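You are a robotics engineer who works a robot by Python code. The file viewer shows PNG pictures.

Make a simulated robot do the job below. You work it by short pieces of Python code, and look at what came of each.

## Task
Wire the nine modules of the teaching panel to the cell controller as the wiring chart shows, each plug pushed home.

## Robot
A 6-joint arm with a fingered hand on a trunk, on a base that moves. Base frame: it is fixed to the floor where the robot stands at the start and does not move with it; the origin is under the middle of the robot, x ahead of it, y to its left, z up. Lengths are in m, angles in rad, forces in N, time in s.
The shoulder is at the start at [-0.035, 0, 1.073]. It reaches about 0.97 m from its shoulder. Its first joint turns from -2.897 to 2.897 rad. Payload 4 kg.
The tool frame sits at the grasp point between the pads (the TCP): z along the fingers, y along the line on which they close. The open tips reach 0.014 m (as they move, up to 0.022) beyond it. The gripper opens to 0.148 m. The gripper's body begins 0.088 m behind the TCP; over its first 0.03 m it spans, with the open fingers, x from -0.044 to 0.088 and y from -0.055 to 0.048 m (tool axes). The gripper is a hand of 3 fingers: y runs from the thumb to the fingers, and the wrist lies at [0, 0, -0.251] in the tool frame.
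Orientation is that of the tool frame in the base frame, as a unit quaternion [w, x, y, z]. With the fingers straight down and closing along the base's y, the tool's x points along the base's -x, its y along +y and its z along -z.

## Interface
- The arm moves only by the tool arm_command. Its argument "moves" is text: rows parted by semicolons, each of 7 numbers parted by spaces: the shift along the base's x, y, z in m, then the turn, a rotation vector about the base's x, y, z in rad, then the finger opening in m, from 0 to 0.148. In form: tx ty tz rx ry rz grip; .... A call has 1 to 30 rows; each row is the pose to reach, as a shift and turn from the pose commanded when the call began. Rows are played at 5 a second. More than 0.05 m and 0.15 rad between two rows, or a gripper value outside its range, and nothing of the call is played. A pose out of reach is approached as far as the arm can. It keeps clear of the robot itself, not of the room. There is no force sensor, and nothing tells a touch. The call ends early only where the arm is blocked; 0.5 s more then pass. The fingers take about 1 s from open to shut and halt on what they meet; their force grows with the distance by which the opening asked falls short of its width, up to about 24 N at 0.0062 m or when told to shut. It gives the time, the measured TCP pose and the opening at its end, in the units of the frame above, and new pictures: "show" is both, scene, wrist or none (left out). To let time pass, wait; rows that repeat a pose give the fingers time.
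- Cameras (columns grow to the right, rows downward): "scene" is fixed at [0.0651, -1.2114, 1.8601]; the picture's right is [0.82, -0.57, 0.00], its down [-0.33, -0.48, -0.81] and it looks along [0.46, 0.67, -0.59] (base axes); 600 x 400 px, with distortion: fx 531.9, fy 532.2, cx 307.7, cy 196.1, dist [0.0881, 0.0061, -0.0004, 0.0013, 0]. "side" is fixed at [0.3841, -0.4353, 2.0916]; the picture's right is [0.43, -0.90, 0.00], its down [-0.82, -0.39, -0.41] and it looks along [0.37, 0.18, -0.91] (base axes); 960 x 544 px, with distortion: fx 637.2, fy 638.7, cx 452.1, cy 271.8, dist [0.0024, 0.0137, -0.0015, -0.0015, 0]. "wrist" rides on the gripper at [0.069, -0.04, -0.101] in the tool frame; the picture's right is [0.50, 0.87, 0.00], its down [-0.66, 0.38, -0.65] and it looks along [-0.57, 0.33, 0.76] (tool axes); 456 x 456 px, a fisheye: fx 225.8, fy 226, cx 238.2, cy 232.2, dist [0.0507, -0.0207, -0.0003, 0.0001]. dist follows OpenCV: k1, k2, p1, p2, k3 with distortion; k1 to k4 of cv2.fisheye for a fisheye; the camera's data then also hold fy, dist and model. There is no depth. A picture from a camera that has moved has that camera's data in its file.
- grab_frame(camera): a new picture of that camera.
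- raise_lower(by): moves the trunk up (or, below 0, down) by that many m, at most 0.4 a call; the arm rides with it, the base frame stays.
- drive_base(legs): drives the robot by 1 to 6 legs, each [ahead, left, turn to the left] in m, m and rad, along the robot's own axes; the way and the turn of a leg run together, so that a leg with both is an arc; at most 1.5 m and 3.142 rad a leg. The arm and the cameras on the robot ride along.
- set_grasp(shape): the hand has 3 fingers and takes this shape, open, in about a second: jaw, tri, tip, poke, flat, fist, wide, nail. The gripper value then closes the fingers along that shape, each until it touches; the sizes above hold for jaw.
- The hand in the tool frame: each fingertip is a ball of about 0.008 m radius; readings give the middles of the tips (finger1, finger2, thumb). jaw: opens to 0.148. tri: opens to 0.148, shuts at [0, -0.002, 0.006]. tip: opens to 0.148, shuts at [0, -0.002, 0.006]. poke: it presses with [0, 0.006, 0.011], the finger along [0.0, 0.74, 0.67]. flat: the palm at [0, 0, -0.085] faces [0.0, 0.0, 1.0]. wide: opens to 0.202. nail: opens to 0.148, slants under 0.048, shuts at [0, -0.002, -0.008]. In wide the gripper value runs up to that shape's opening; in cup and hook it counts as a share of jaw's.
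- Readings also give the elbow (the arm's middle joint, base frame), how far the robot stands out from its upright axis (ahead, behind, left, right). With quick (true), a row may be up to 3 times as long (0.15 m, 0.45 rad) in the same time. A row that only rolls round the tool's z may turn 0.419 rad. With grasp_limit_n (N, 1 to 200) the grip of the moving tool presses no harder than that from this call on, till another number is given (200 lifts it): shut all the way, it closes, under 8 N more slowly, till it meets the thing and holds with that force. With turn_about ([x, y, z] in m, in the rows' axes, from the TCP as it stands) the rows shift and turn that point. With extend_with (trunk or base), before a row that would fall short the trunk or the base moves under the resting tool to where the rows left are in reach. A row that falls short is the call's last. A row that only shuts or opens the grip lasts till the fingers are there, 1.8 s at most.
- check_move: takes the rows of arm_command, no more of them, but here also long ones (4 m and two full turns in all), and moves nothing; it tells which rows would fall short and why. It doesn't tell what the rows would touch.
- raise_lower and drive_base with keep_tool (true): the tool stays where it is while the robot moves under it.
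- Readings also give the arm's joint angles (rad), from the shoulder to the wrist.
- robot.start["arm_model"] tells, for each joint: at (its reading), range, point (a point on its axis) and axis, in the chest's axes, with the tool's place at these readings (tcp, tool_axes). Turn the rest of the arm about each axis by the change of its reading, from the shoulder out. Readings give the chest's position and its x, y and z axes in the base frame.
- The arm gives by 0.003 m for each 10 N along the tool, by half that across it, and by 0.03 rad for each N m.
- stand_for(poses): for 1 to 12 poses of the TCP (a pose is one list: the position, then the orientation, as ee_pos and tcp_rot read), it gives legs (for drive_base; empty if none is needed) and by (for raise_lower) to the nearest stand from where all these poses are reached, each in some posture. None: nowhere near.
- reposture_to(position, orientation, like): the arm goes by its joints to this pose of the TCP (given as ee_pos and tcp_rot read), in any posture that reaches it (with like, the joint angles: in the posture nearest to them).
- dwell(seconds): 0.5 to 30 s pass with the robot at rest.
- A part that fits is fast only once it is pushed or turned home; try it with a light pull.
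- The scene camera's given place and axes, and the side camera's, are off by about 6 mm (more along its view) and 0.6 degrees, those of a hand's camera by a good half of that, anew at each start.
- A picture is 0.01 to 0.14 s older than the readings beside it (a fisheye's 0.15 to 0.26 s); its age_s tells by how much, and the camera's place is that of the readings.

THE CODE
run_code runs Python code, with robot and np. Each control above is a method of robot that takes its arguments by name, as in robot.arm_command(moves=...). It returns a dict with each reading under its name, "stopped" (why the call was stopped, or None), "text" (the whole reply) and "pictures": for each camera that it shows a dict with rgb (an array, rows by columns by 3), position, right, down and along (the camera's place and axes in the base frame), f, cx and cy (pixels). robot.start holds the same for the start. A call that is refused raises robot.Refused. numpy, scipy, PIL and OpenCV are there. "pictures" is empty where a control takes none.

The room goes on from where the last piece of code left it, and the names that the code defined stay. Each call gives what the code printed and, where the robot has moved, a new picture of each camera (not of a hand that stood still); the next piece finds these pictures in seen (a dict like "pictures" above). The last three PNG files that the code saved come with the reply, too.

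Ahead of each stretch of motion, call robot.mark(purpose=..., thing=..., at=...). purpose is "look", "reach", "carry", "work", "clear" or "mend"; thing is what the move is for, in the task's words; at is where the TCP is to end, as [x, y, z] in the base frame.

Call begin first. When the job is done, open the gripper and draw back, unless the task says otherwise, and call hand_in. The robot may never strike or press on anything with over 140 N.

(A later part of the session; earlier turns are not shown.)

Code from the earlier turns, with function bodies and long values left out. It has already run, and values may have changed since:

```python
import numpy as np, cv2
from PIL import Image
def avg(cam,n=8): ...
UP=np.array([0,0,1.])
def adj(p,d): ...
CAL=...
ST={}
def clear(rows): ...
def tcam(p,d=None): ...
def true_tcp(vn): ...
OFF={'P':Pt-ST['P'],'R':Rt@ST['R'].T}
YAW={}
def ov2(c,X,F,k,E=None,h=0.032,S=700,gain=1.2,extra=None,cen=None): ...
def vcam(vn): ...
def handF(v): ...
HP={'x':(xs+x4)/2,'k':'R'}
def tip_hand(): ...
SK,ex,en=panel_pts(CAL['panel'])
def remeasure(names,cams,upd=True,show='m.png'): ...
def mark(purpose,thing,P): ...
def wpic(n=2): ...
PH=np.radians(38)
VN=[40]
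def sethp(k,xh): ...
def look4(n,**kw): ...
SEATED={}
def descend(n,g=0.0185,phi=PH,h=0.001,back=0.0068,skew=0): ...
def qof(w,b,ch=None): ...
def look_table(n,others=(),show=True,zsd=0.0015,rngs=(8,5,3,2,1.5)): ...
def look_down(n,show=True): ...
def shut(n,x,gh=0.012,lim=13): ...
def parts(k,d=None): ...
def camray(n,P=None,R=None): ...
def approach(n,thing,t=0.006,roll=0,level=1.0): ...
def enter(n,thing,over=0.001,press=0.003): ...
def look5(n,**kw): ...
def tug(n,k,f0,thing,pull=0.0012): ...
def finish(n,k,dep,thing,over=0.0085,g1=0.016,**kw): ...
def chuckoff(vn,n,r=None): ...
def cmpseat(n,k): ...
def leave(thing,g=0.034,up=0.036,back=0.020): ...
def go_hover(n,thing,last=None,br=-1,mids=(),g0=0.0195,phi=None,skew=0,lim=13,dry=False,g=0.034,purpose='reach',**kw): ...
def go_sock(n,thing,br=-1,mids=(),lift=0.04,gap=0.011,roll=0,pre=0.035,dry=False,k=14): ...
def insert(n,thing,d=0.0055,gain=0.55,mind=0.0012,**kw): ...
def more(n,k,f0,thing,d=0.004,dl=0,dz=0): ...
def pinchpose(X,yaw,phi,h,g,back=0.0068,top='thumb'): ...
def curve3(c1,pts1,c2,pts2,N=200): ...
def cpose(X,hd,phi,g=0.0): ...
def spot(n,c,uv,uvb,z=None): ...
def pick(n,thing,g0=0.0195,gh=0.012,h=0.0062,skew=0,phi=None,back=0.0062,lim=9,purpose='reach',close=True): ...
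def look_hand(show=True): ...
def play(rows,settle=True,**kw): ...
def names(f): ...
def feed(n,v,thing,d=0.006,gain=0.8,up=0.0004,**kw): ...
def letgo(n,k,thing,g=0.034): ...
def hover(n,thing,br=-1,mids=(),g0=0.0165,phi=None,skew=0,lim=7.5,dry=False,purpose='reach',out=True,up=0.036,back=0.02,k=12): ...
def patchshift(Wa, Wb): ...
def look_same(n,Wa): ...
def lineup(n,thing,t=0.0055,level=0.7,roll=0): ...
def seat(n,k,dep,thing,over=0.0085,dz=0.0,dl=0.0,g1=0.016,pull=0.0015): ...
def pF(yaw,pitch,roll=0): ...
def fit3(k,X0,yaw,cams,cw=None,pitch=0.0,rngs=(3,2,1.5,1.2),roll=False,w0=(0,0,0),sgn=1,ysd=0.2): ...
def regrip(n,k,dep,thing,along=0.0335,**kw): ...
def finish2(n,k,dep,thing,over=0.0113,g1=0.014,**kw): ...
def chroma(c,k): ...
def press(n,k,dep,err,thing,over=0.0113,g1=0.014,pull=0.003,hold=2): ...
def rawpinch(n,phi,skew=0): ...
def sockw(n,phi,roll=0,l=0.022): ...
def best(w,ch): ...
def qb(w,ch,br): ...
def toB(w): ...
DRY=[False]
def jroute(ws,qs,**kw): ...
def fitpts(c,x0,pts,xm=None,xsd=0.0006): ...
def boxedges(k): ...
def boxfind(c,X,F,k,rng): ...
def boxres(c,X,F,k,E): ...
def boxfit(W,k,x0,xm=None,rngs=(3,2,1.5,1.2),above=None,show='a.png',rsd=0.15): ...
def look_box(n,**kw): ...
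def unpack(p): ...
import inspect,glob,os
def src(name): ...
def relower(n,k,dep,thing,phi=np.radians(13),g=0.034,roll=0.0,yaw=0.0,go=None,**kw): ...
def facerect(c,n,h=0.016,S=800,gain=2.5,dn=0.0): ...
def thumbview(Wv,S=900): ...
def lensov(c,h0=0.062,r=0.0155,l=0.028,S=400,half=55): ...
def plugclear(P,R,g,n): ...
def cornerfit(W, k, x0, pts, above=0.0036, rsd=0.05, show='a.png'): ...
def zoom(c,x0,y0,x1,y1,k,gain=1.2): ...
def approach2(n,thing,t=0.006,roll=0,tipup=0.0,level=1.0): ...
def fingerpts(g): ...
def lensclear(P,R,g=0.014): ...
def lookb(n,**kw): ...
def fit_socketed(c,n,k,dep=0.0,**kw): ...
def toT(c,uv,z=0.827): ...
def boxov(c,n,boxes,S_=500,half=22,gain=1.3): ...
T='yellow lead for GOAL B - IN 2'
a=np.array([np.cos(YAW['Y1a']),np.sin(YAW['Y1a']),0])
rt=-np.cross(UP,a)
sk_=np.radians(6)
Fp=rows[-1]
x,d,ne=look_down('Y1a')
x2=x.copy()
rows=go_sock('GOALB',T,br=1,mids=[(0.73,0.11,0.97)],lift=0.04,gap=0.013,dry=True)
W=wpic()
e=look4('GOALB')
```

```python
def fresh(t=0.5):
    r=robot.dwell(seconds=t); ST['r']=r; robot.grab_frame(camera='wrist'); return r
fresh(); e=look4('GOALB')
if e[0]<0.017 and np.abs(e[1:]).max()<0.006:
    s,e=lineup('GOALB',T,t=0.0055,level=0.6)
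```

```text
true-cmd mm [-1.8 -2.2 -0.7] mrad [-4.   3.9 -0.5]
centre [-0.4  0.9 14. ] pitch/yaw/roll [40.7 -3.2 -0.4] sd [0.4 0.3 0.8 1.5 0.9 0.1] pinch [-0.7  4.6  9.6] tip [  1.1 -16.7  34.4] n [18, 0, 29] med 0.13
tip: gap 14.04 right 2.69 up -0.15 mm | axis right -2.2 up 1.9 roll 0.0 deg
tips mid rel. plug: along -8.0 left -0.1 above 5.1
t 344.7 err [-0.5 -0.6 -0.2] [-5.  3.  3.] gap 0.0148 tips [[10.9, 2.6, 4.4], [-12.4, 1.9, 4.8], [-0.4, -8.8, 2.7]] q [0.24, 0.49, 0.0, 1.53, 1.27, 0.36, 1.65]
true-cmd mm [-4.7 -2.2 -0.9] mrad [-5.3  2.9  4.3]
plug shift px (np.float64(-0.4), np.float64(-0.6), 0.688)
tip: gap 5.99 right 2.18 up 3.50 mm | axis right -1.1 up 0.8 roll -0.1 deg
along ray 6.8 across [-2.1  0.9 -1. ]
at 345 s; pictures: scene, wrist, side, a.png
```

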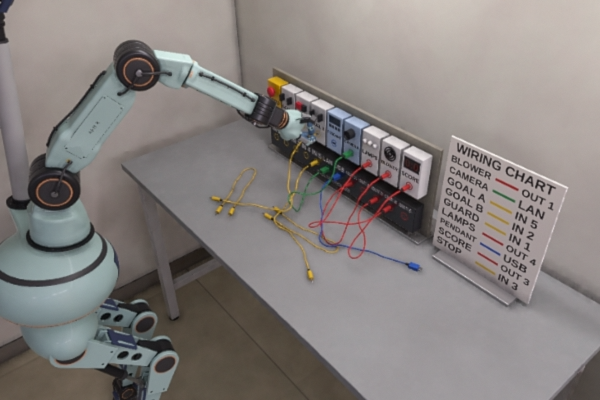

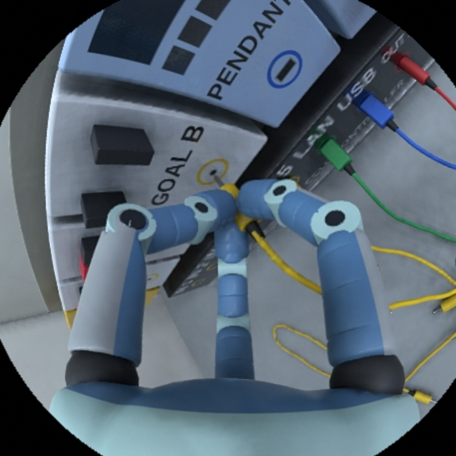

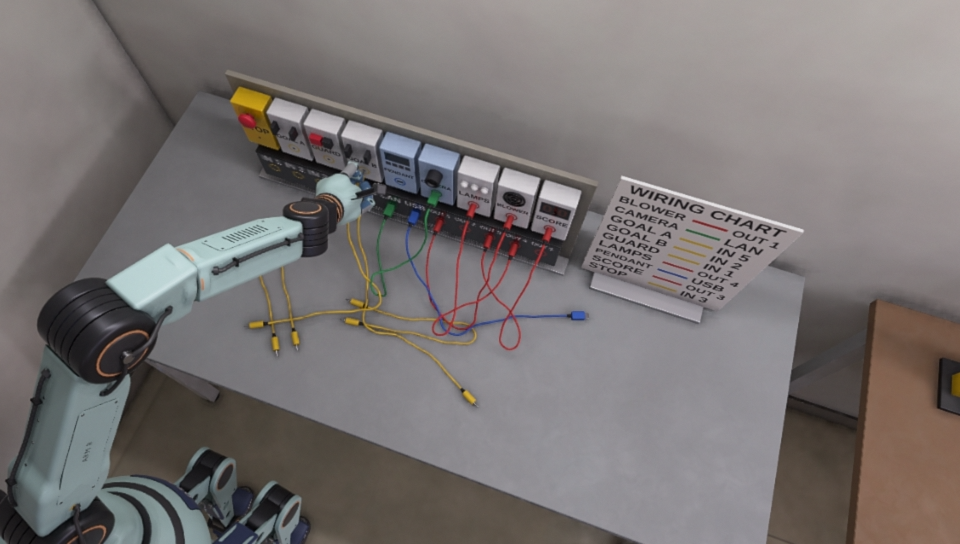

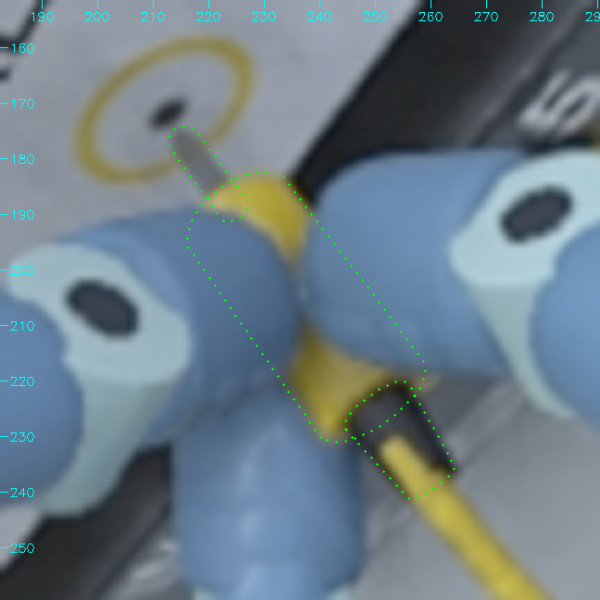

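```python
fresh(); e=look4('GOALB'); Pt,Rt=true_tcp('W%d'%VN[0]); tp,F=tip_hand(); d=Pt+Rt@tp-SK['GOALB']; u=camray('GOALB'); t=-d@u; print(t,d+t*u)
os.replace('a.png','b.png')
if np.linalg.norm(d+t*u)<0.002:
    enter('GOALB',T,over=0.0005,press=0.0035); e,v=look5('GOALB')
```

```text
true-cmd mm [-1.7 -2.5  0.5] mrad [-5.2  4.3  0.3]
centre [-0.5  1.  13.8] pitch/yaw/roll [39.4 -1.9 -0.4] sd [0.4 0.3 0.8 1.3 0.8 0.1] pinch [-0.6  4.6  9.4] tip [  0.5 -16.1  34.7] n [15, 0, 32] med 0.18
tip: gap 3.27 right 2.22 up 4.30 mm | axis right -2.2 up -0.5 roll -0.2 deg
tips mid rel. plug: along -7.9 left -0.0 above 4.9
0.00580121656639937 [-0.0001  0.0005  0.0004]
along ray 5.8 across [-0.1  0.5  0.4]
t 346.2 err [-2.7 -1.1 -0.6] [-1. -1.  0.] gap 0.0147 tips [[11.9, 3.5, 3.6], [-12.5, 3.7, 5.2], [-0.2, -8.3, 1.9]] q [0.23, 0.51, 0.0, 1.51, 1.27, 0.35, 1.66]
true-cmd mm [-2.7 -2.7 -0.2] mrad [-5.3  4.5  0.7]
centre [-0.1  1.2 12.6] pitch/yaw/roll [41.8 -1.6 -0.4] sd [0.4 0.3 0.7 1.3 0.8 0.1] pinch [-0.3  5.   8.3] tip [  0.7 -16.8  32.7] n [17, 0, 36] med 0.12
tip: gap -1.67 right 0.25 up 0.92 mm | axis right -2.5 up 1.9 roll 0.0 deg
tips mid rel. plug: along -7.7 left -0.0 above 3.7
GOALB depth 2.14 (sd 0.51) shoulder gap 10.86 | axis right -2.3 up 2.1 | off -0.08 0.11 | n 56 med 0.17
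load 1.0
at 346 s; pictures: scene, wrist, side, b.png, a.png
```

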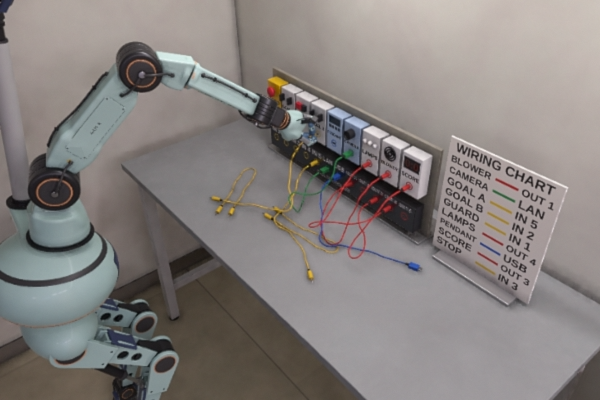

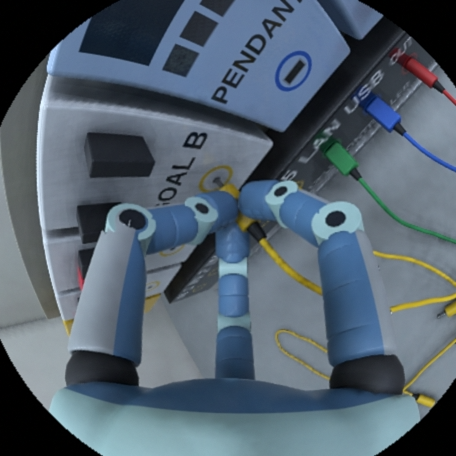

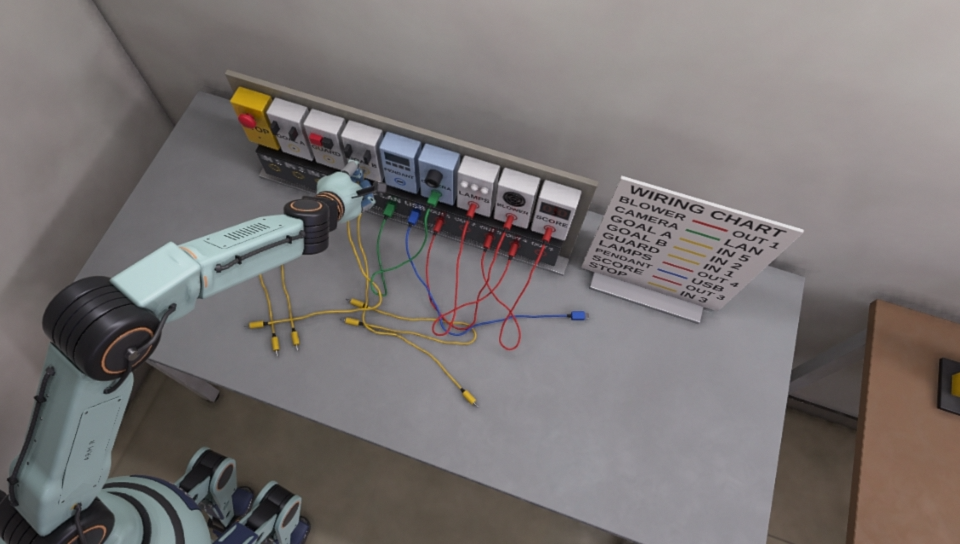

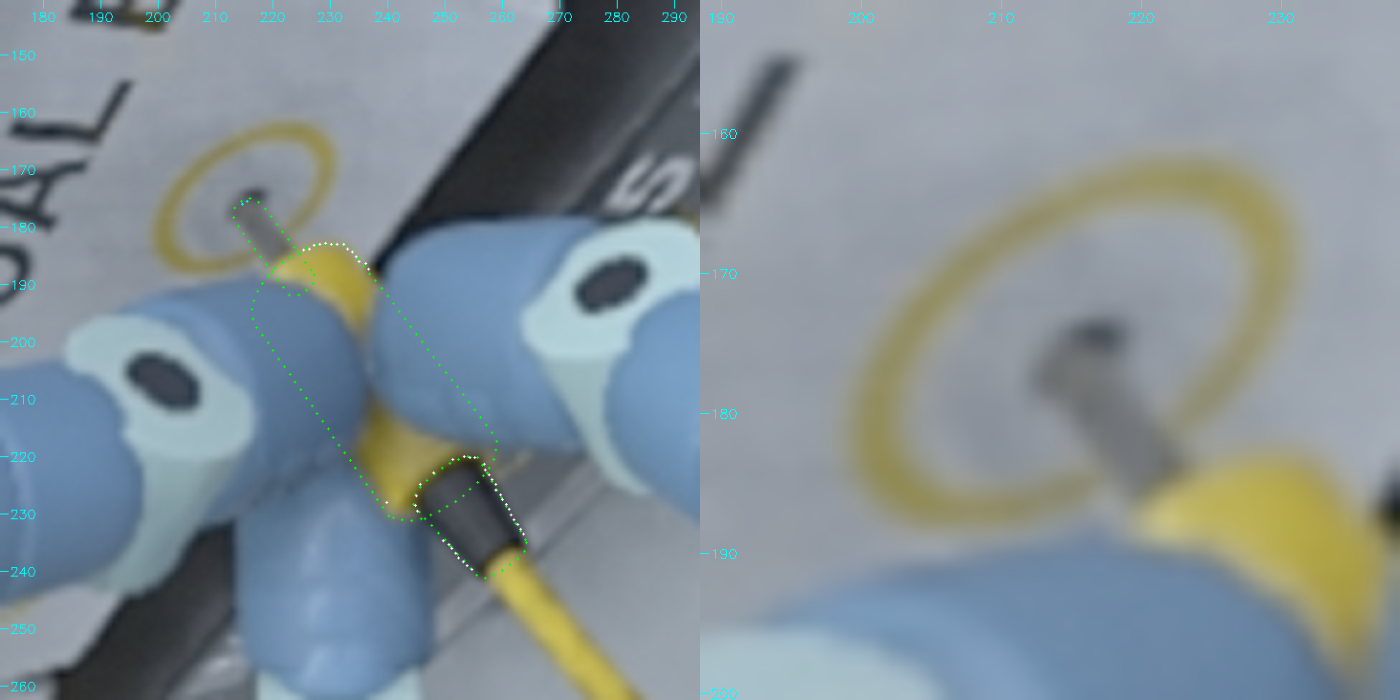

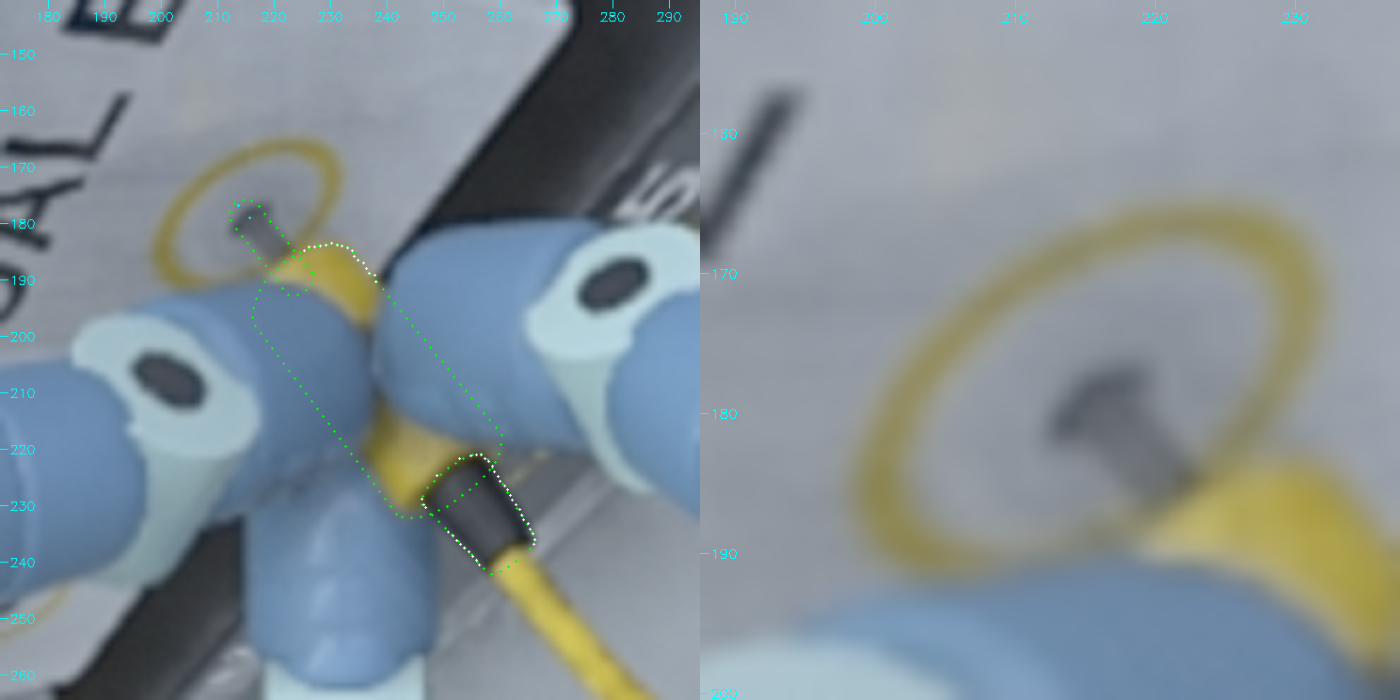

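```python
feed('GOALB',v,T,d=0.008,gain=0.55,grasp_limit_n=10); e,v=look5('GOALB')
Pt,Rt=true_tcp('W%d'%VN[0]); kn=Pt+Rt@np.array([0,-0.045,-0.039])-SK['GOALB']; print('knuckle off face %.1f right %.1f up %.1f'%(-kn@en*1e3,kn@ex*1e3,kn[2]*1e3))
```

```text
t 347.1 err [-3.7 -1.3  1.3] [-2.  2.  1.] gap 0.0141 tips [[11.6, 2.9, 4.5], [-10.6, 4.2, 4.4], [-0.1, -7.0, 2.6]] q [0.23, 0.52, 0.0, 1.48, 1.22, 0.35, 1.72]
true-cmd mm [-5.4 -3.   0.3] mrad [-5.1  6.6  0.3]
centre [ 0.6  1.5 11.5] pitch/yaw/roll [38.7 -1.6 -0.4] sd [0.4 0.3 0.7 1.2 0.7 0.1] pinch [0.4 5.  7. ] tip [  1.3 -15.4  32.6] n [15, 0, 33] med 0.12
tip: gap -6.00 right 0.49 up 1.29 mm | axis right -2.5 up -1.4 roll -0.2 deg
tips mid rel. plug: along -6.8 left -0.1 above 2.8
GOALB depth 6.98 (sd 0.50) shoulder gap 6.02 | axis right -1.6 up -0.4 | off 0.05 0.07 | n 51 med 0.15
load 3.7
knuckle off face 29.7 right 2.0 up 70.0
at 347 s; pictures: scene, wrist, side, a.png
```

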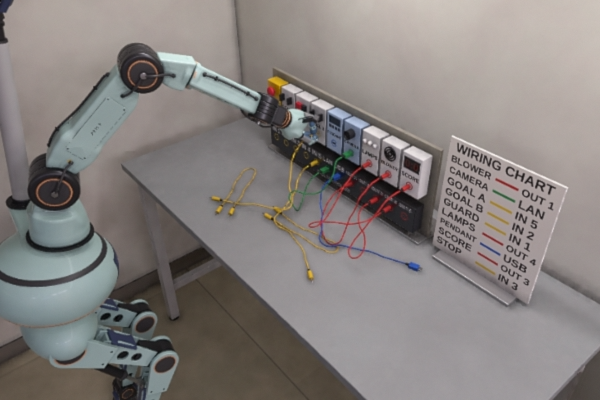

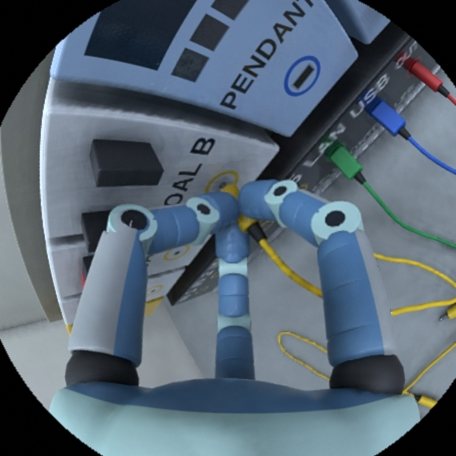

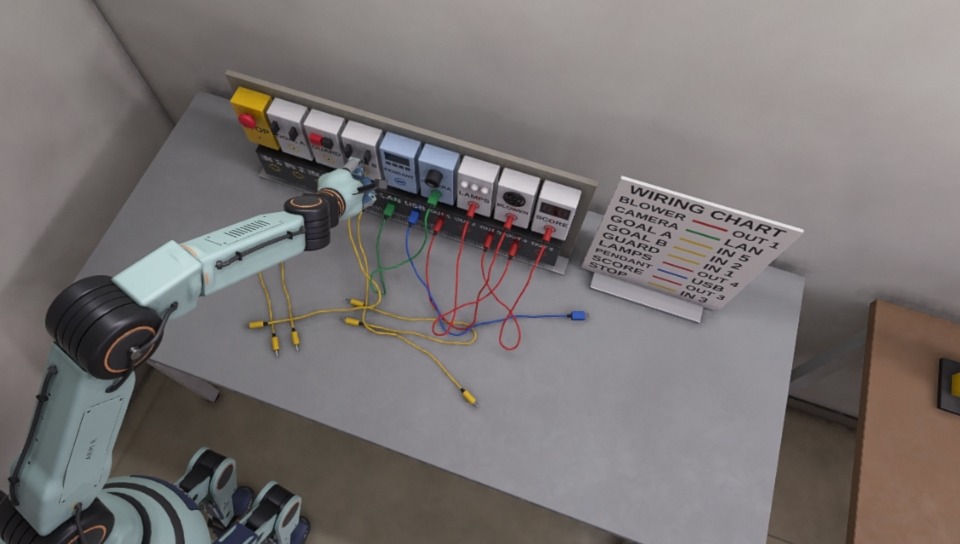

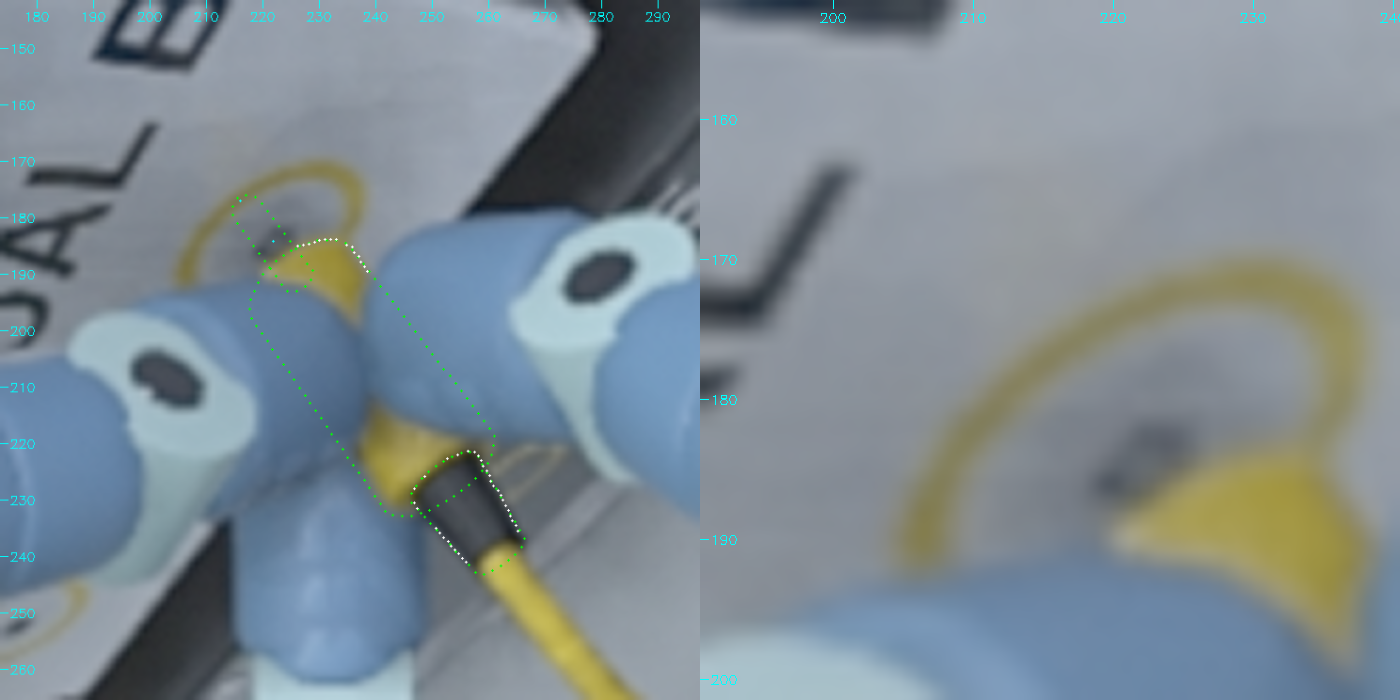

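```python
v=finish2('GOALB','Y',0.0073,T); print(v)
```

```text
adjust 0
rows 4 clear table/panel/chart/wall [0.158 0.005 0.393 0.582]
 margin 0.18 max dq [0.   0.04 0.   0.11 0.63 0.18 0.62] end q [0.23 0.57 0.   1.81 2.68 0.8  0.3 ]
t 349.4 err [-1.1 -1.   1.8] [0. 1. 2.] gap 0.0305 tips [[20.8, 11.6, 5.8], [-20.5, 11.2, 5.3], [0.4, -22.7, 5.5]] q [0.23, 0.56, 0.0, 1.82, 2.68, 0.8, 0.3]
true-cmd mm [-2.2 -1.4 -0.9] mrad [-0.6  6.8  2.3]
GOALB depth 8.44 (sd 0.53) shoulder gap 4.56 | axis right 0.4 up 3.0 | off -0.09 -0.18 | n 122 med 0.21
   in hand [ 1.1 -4.7 25.6] [16.4 -0.5 -0. ]
chuck off axis right/up [-1.3 -1. ] behind shoulder 36.0
t 351.9 err [-9.9 -2.3  0.9] [1. 6. 3.] gap 0.0078 tips [[8.8, 7.3, 6.3], [-8.9, 6.0, 5.1], [0.3, -10.6, 5.4]] q [0.22, 0.58, 0.0, 1.77, 2.67, 0.77, 0.31]
true-cmd mm [-11.7  -2.9   0.6] mrad [-0.   6.2  0.3]
GOALB depth 13.04 (sd 0.57) shoulder gap -0.04 | axis right -0.5 up 2.6 | off -0.10 0.05 | n 41 med 0.19
   in hand [-0.5 -2.1 21.9] [15.9  0.5 -0. ]
load mm: camera 9.6 readings 8.8
t 352.8 err [-0.2 -0.5 -0.2] [-1.  2.  1.] gap 0.0056 tips [[8.5, 5.6, 6.5], [-8.9, 5.6, 4.8], [-0.2, -12.3, 5.8]] q [0.23, 0.57, 0.0, 1.79, 2.67, 0.79, 0.3]
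true-cmd mm [-1.5 -1.7  0.2] mrad [-1.   1.2  1.2]
GOALB depth 13.00 (sd 0.59) shoulder gap -0.00 | axis right -0.3 up 2.2 | off -0.08 0.04 | n 36 med 0.20
   in hand [-0.4 -3.  23.9] [15.3  0.2  0.1]
pull mm 0.7
(array([ 0.013 , -0.0048,  0.0386, -0.0001,  0.    ]), np.float64(-0.0023677097780957367))
at 353 s; pictures: scene, wrist, side, b.png, a.png
```

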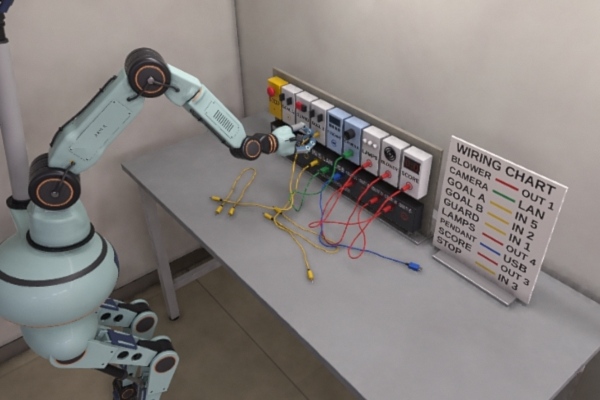

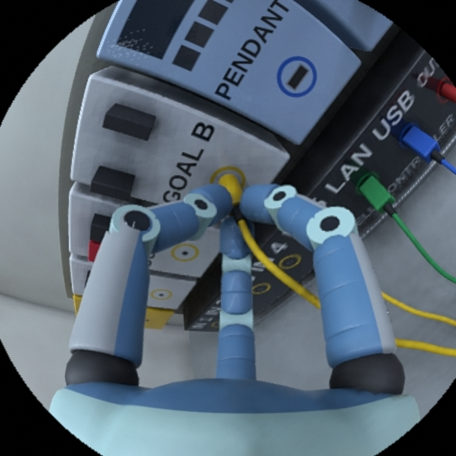

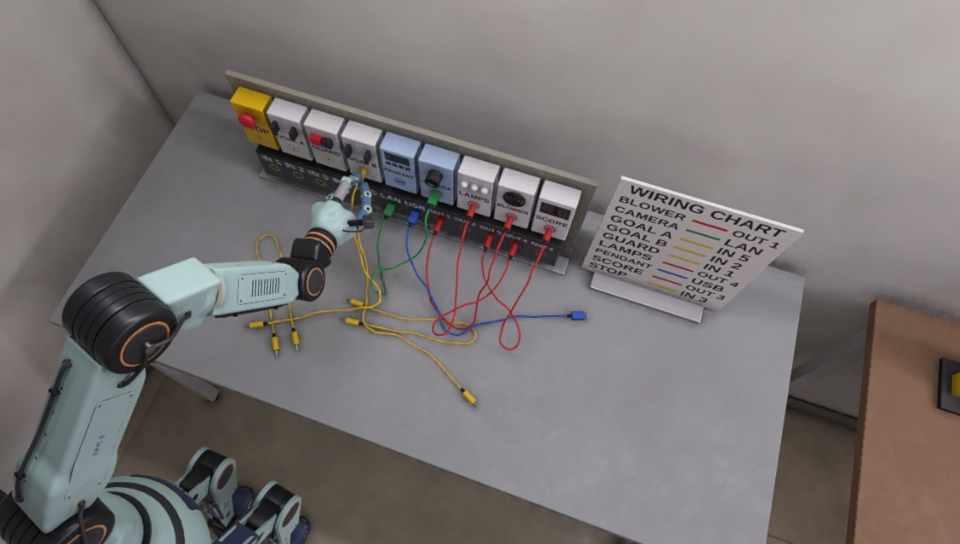

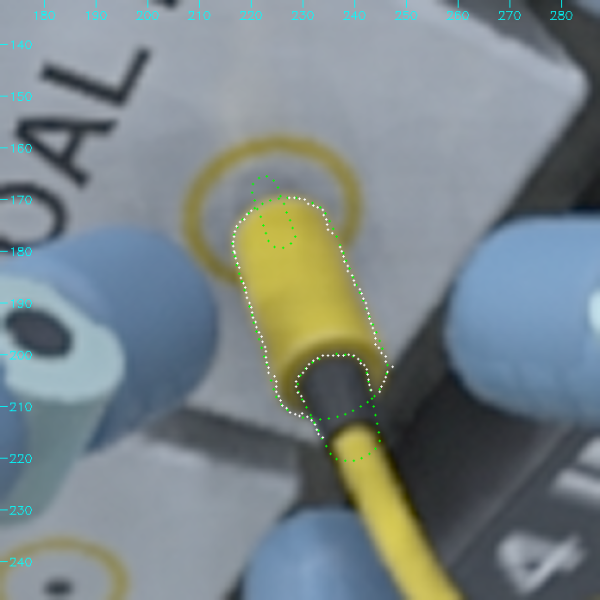

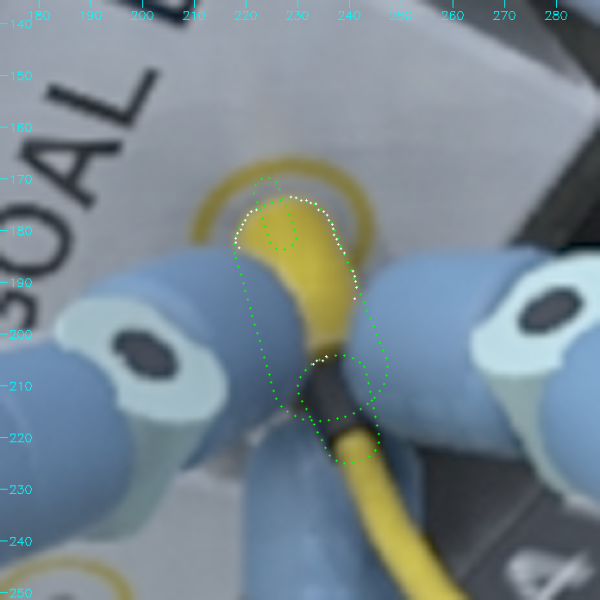

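```python
v=letgo('GOALB','Y',T,g=0.03); SEATED['GOALB']='Y'
S=adj(avg('side',8),CAL['S']); C=adj(avg('scene',8),CAL['C'])
spot('Y1b',S,(256.5,325),(266,324))
remeasure(['Y1b','Y2a','Y2b','Y3a','Y3b'],[S],show='c.png')
Image.fromarray(zoom(S,235,220,495,380,5)).save('b.png')
```

```text
t 353.7 err [ 0.1 -0.   0.8] [0. 1. 2.] gap 0.0293 tips [[19.0, 11.7, 6.1], [-19.3, 10.7, 6.7], [0.2, -23.0, 6.1]] q [0.22, 0.57, 0.0, 1.79, 2.67, 0.79, 0.31]
true-cmd mm [-2.  -2.2 -0.2] mrad [-0.5  1.6  2.5]
GOALB depth 13.11 (sd 0.56) shoulder gap -0.11 | axis right -0.0 up 2.3 | off -0.09 -0.01 | n 69 med 0.17
   in hand [-0.9 -3.2 23.6] [15.4 -0.1  0. ]
Y1b [0.6045 0.1228 0.8271] yaw 124.3 moved mm [1.7 0.2] deg 2.2 n [62] med 0.20
Y1b [0.6044 0.1231 0.8271] yaw 124.6 moved mm [-0.1  0.3] deg 0.3 n [60] med 0.23
Y2a [0.6119 0.0349 0.8271] yaw -137.5 moved mm [ 0.1 -0.8] deg -0.4 n [59] med 0.21
Y2b [0.587  0.0686 0.8271] yaw -138.8 moved mm [3.1 1.8] deg -1.7 n [52] med 0.25
Y3a [ 0.7367 -0.0432  0.8272] yaw 93.8 moved mm [-0.1  0.7] deg 3.8 n [48] med 0.17
Y3b [ 0.6959 -0.0544  0.8271] yaw 102.4 moved mm [-1.5  0.6] deg 0.8 n [56] med 0.18
at 354 s; pictures: scene, wrist, side, a.png, c.png, b.png
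```

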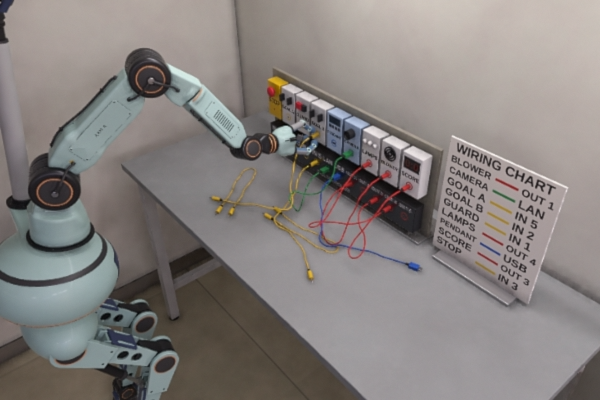

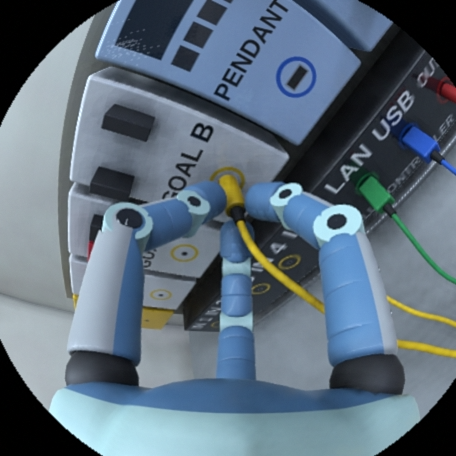

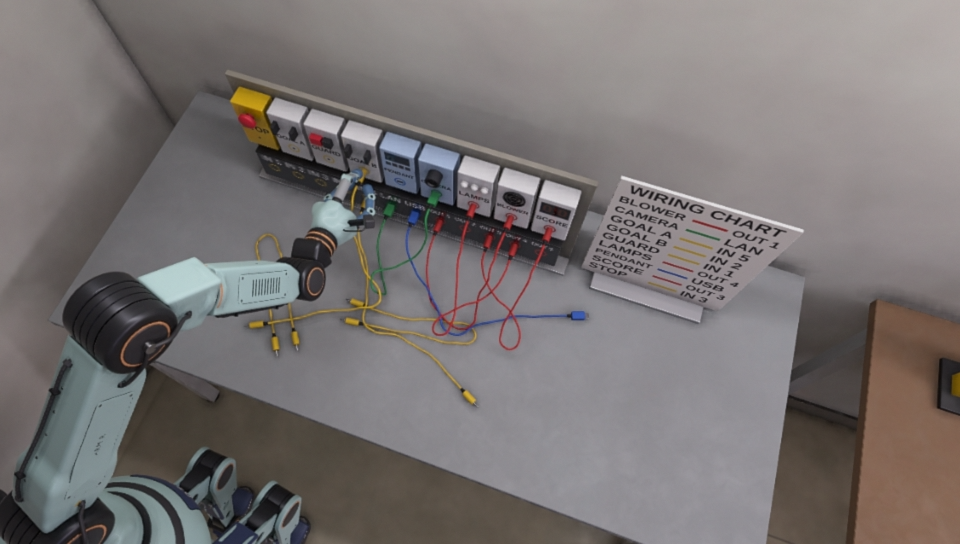

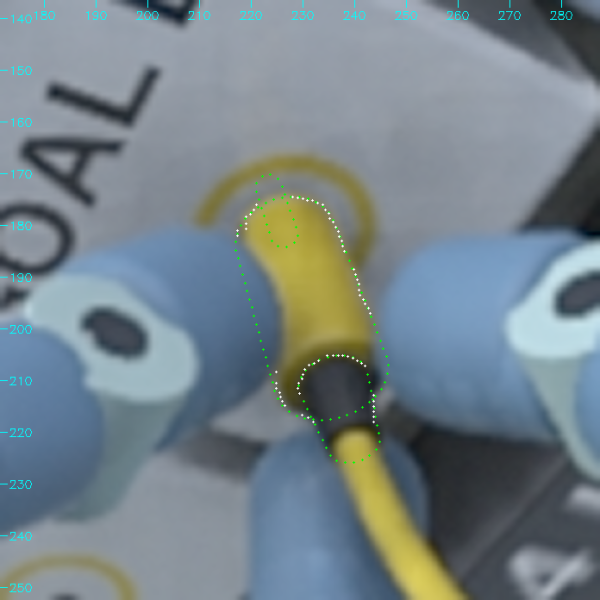

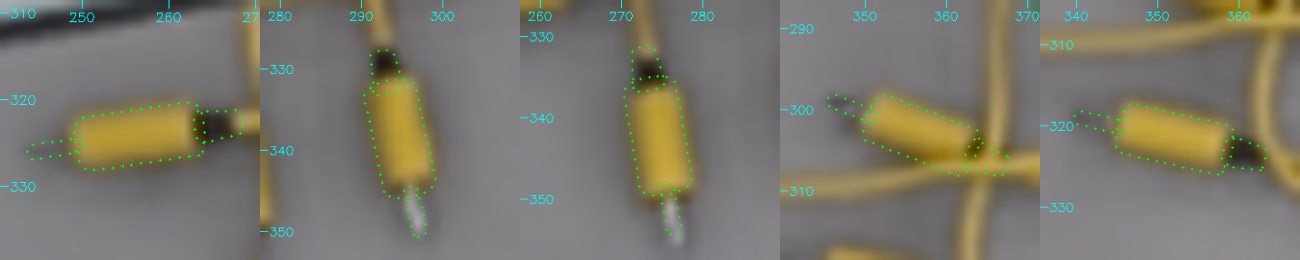

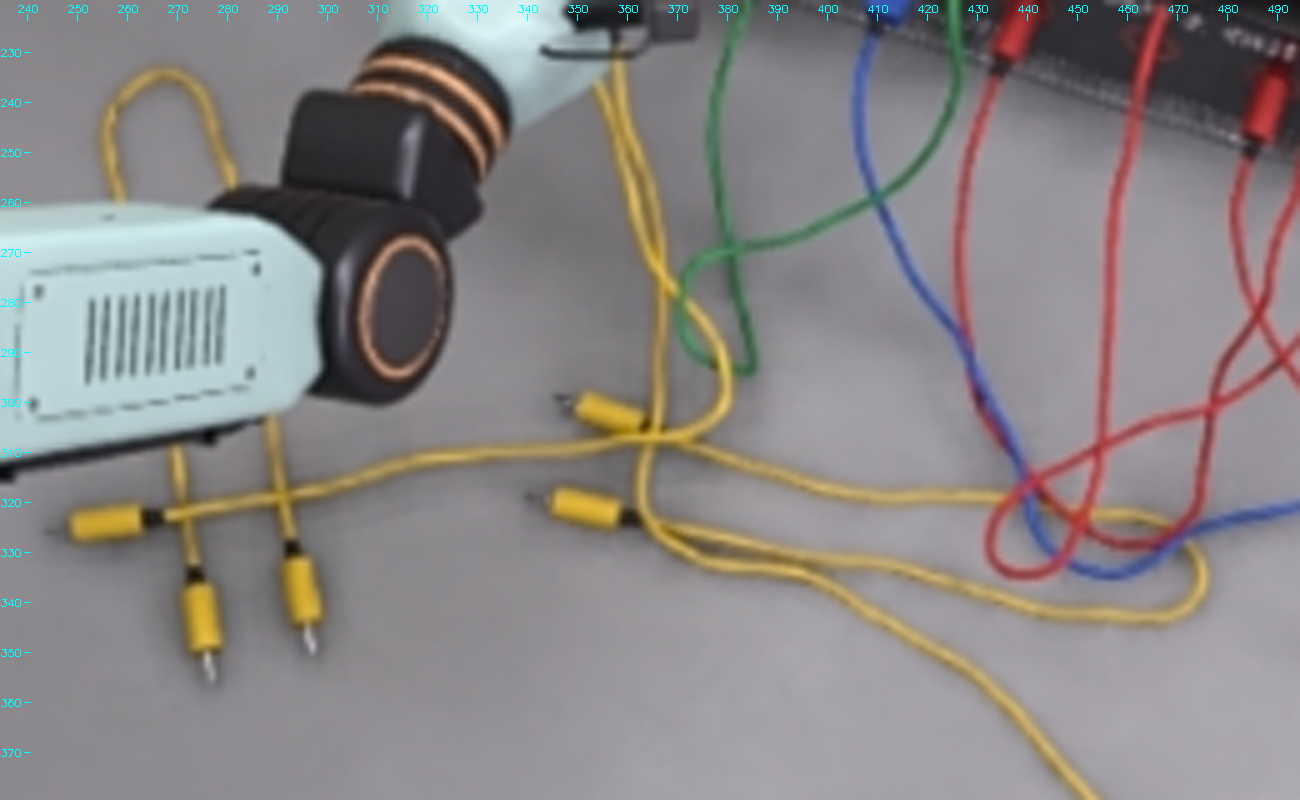

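```python
code='''
def plugclear(P,R,g,n):
    b=np.array([np.cos(YAW[n]),np.sin(YAW[n]),0]); ss=np.arange(-0.023,0.0131,0.002); rad=np.where(ss<-0.013,0.0034,0.006); X=CAL[n]+ss[:,None]*b
    return min((np.linalg.norm((P+f@R.T)[:,None]-X[None],axis=2)-rad-0.0082).min() for f in fingerpts(g))
def pickclear(n,others,skews=(0,5,10,-5,-10),phis=(38,42),g=0.0165):
    for ph_ in phis:
        s=''
        for sk_ in skews:
            H=pinchpose(CAL[n],YAW[n]+np.radians(sk_),np.radians(ph_),0.003,g,back=0.0068); P_=H[0]+OFF['P']
            s+=' | sk %d: '%sk_+','.join('%.1f'%(plugclear(P_,H[1],g,m)*1e3) for m in others)
        print(ph_,s)
def fresh(t=0.5):
    r=robot.dwell(seconds=t); ST['r']=r; robot.grab_frame(camera='wrist'); return r
'''
open('lib41.py','w').write(code); exec(code)
pickclear('Y1b',['Y2a','Y2b'])
DRY[0]=True; rows=hover('Y1b',T,br=1,mids=[(0.76,0.06,1.0)],g0=0.0165,skew=0,lim=7.5,dry=True); DRY[0]=False
print(np.round(clear(rows)[:,:2],3).T)
```

```text
38  | sk 0: 11.9,-4.1 | sk 5: 9.2,-4.0 | sk 10: 7.3,-3.1 | sk -5: 14.7,-5.1 | sk -10: 17.8,-4.6
42  | sk 0: 15.4,-2.4 | sk 5: 12.8,-2.3 | sk 10: 10.1,-1.8 | sk -5: 18.5,-3.0 | sk -10: 21.8,-2.4
rows 19 clear [0.019 0.024 0.398 0.53 ] margin 0.18 min|q6| 0.77 end q [0.31 0.84 0.   1.41 0.54 1.55 0.39]
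[[0.22 0.58 0.   1.79 2.68 0.79 0.3 ]
 [0.24 0.47 0.   1.86 2.64 0.76 0.34]
 [0.49 0.49 0.   1.87 1.59 1.18 0.38]
 [0.31 0.78 0.   1.42 0.54 1.59 0.41]
 [0.31 0.84 0.   1.41 0.54 1.55 0.39]]
[(0.901, 0.026, 1.019), (0.881, 0.027, 1.038), (0.86, 0.033, 1.032), (0.839, 0.038, 1.025), (0.819, 0.044, 1.019), (0.799, 0.049, 1.013), (0.781, 0.054, 1.007), (0.763, 0.059, 1.0), (0.745, 0.064, 0.988), (0.728, 0.068, 0.975), (0.712, 0.072, 0.962), (0.696, 0.076, 0.95), (0.681, 0.08, 0.939), (0.667, 0.084, 0.927), (0.654, 0.087, 0.917), (0.64, 0.09, 0.906), (0.628, 0.094, 0.893), (0.622, 0.095, 0.87), (0.622, 0.095, 0.857)]
elev [13, 13, 14, 15, 16, 18, 20, 21, 24, 26, 28, 30, 32, 34, 36, 37, 38, 38, 38]
[[0.172 0.189 0.182 0.174 0.167 0.161 0.155 0.149 0.139 0.128 0.118 0.108 0.097 0.086 0.076 0.067 0.054 0.032 0.019]
 [0.024 0.044 0.065 0.086 0.105 0.122 0.139 0.155 0.171 0.182 0.184 0.185 0.187 0.189 0.191 0.179 0.161 0.154 0.154]]
at 354 s; pictures: none, as the robot has not moved
```

```python
PHI=np.radians(42)
hover('Y1b',T,br=1,mids=[(0.76,0.06,1.0)],g0=0.0165,skew=3,phi=PHI,lim=7.5)
print(look_table('Y1b'))
cw=vcam('W%d'%VN[0]); wa=(CAL['Y1b'].copy(),YAW['Y1b']); CAL['Y1b'][2]=0.8271; remeasure(['Y1b'],[cw],upd=False,show=None); CAL['Y1b']=wa[0].copy()
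W=wpic(); Image.fromarray(zoom(W,140,110,340,310,4,1.1)).save('b.png')
```

```text
rows 20 clear [0.019 0.024 0.404 0.529] margin 0.18 min|q6| 0.77 end q [0.28 0.81 0.   1.43 0.49 1.5  0.38]
t 358.1 err [ 0.5 -0.4  1.4] [ 4.  0. -4.] gap 0.0159 tips [[13.6, 8.4, 6.3], [-14.3, 7.5, 5.9], [0.1, -15.5, 6.0]] q [0.29, 0.8, 0.0, 1.43, 0.5, 1.5, 0.38]
W166 sd [3. 3. 3. 6. 6. 6.] {} med 0.00
true-cmd mm [-1.4 -0.5  1.4] mrad [ 3.2 -0.2 -2.5]
W166 Y1b shift [ 0.3  0.  -3.4] yaw 122.1 (was 124.6) sd [1.1 0.4 1.2 9.9] med 0.26 95
(array([0.6047, 0.1231, 0.8237]), np.float64(2.130253411789786))
Y1b [0.6061 0.1227 0.8271] yaw 129.8 moved mm [ 1.5 -0.5] deg 7.7 n [60] med 0.35
at 358 s; pictures: scene, wrist, side, a.png, b.png
```

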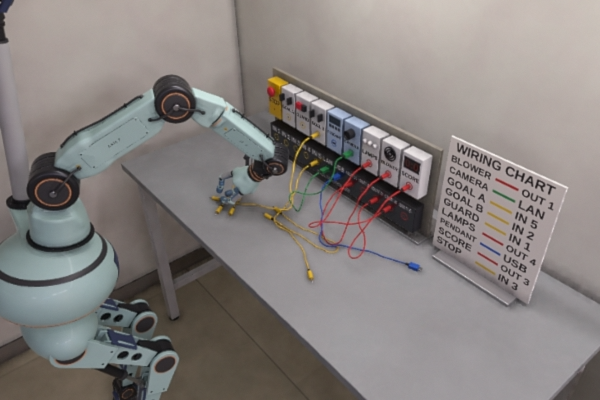

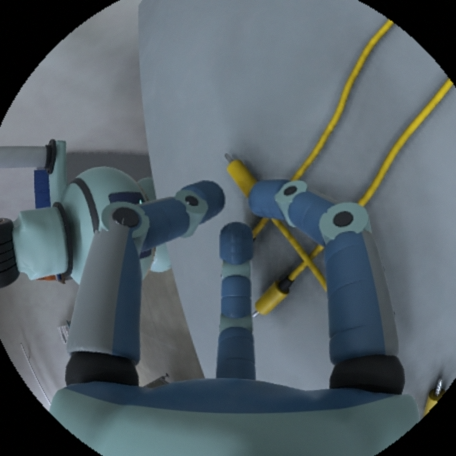

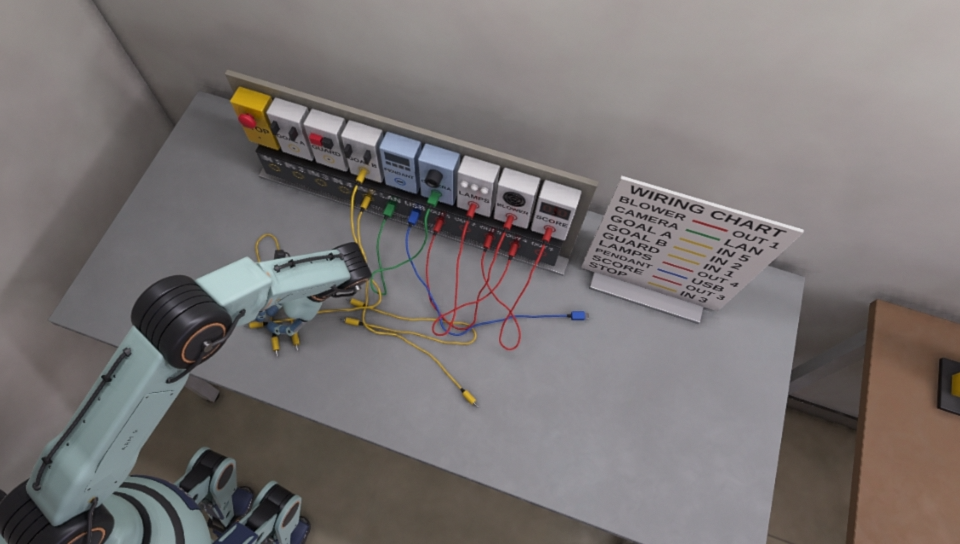

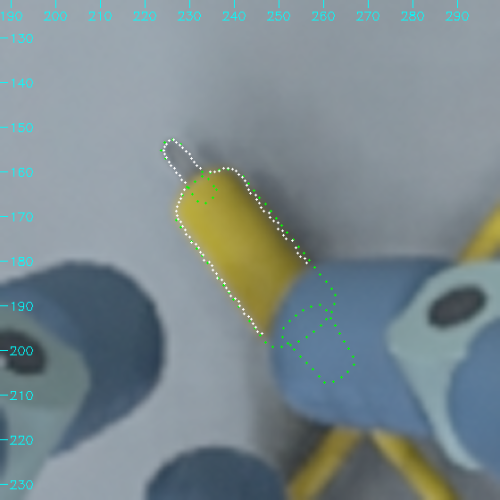

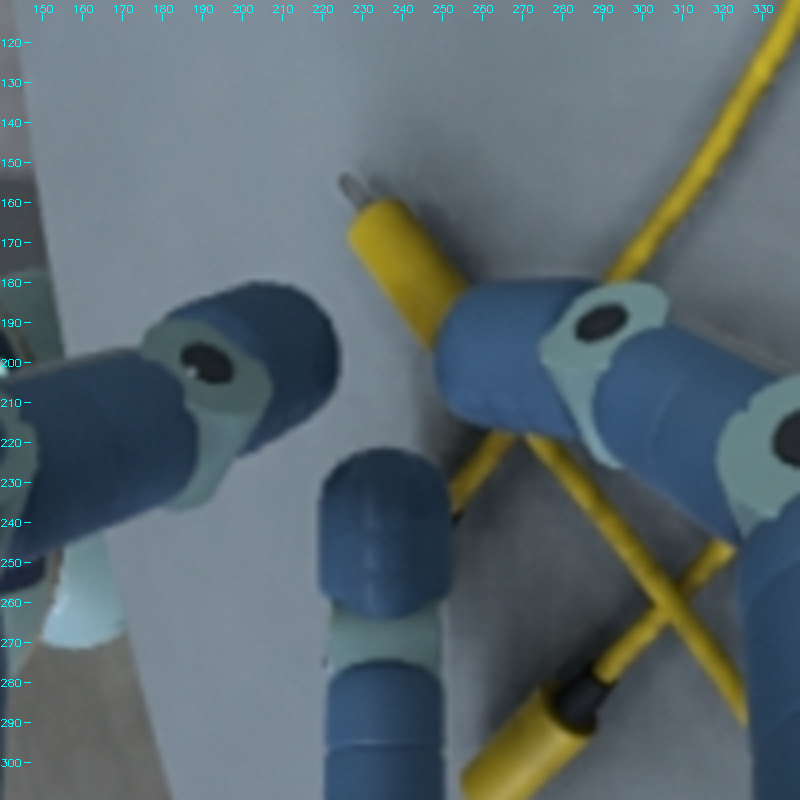

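```python
CAL['Y1b'][2]=0.8271; fresh(); print(look_table('Y1b')); os.replace('a.png','b.png')
if abs(CAL['Y1b'][2]-0.8271)<0.0022:
    x=pick('Y1b',T,g0=0.0165,h=0.003,skew=np.radians(3),phi=PHI,lim=7.5,close=False)
```

```text
W167 sd [3. 3. 3. 6. 6. 6.] {} med 0.00
true-cmd mm [-1.5 -0.4  1.4] mrad [ 2.5 -1.7 -3.3]
W167 Y1b shift [-5.1  1.9 -2.4] yaw 121.3 (was 122.1) sd [0.7 0.3 0.8 7.9] med 0.17 110
(array([0.5996, 0.125 , 0.8247]), np.float64(2.116955948074588))
t 360.0 err [-0.3 -1.2  4.1] [-10.   0.  -1.] gap 0.0155 tips [[13.2, 3.3, 3.2], [-12.7, 0.2, 4.3], [0.1, -15.5, 6.0]] q [0.26, 0.78, 0.0, 1.56, 0.55, 1.37, 0.38]
deflection 6.2
grip fit [-0.6  2.7  8.1] [42.   0.4 -0.4] pivot [-0.6  6.5  3.8] n 58 med 0.32
tips mid rel. plug: along -2.6 left -0.9 above 3.6
at 360 s; pictures: scene, wrist, side, b.png, d.png
```

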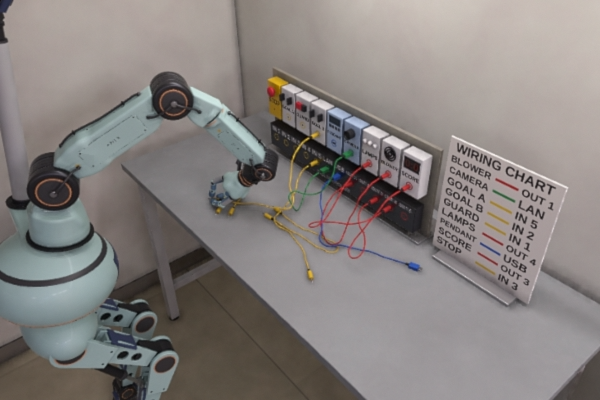

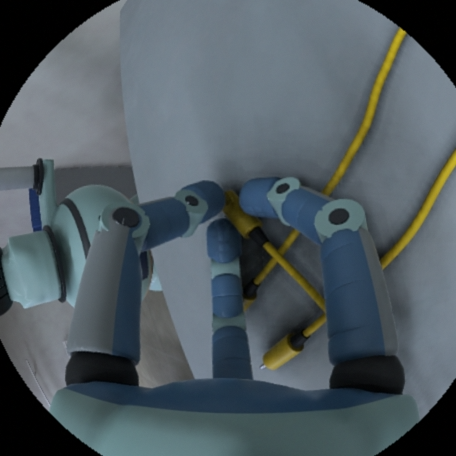

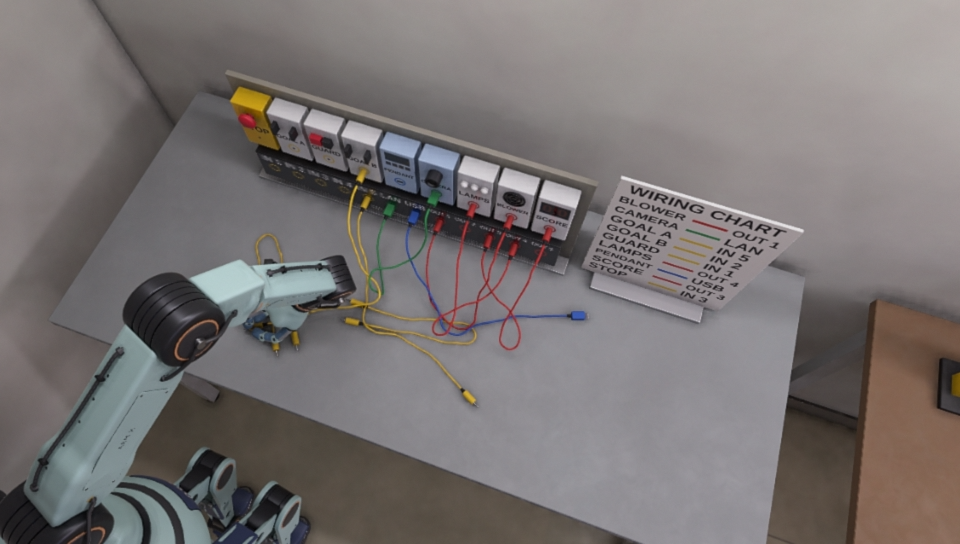

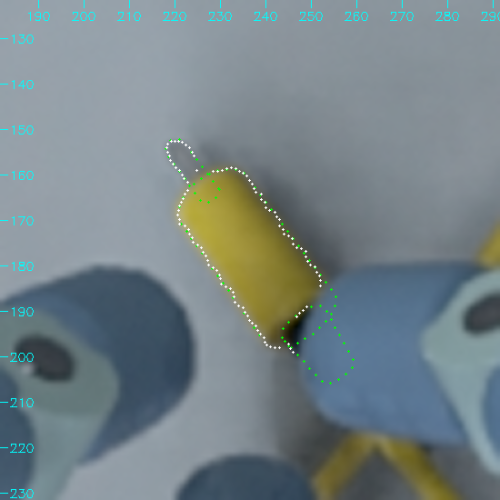

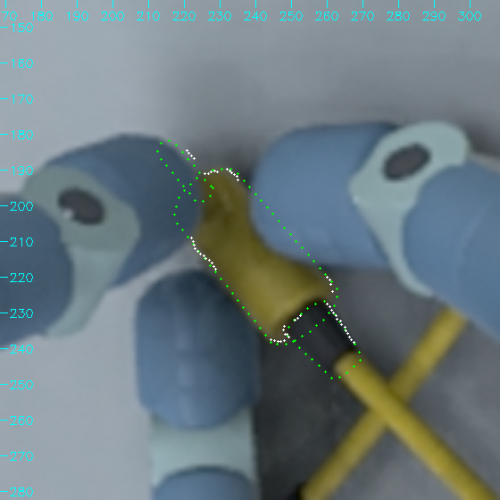

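```python
a=np.array([np.cos(YAW['Y1b']),np.sin(YAW['Y1b']),0]); lf=np.cross(UP,a)
rows=[(ST['P']+UP*0.003-a*0.002,ST['R'].copy(),ST['g']),(ST['P']+UP*0.0025-a*0.0045+lf*0.0005,ST['R'].copy(),ST['g'])]
mark('reach',T,rows[-1][0]); play(rows); fresh(); x,d,ne=look_down('Y1b')
```

```text
t 361.1 err [-1.2  1.4  5.6] [-12.   6.   0.] gap 0.0158 tips [[14.2, 7.9, 6.3], [-12.9, 6.5, 5.7], [0.1, -15.5, 6.0]] q [0.26, 0.78, 0.0, 1.56, 0.54, 1.39, 0.39]
grip fit [-0.6  7.9 11.2] [42.1  3.4 -0.7] pivot [-0.3 11.7  6.9] n 83 med 0.23
tips mid rel. plug: along -3.5 left -1.0 above 3.4
at 362 s; pictures: scene, wrist, side, d.png
```

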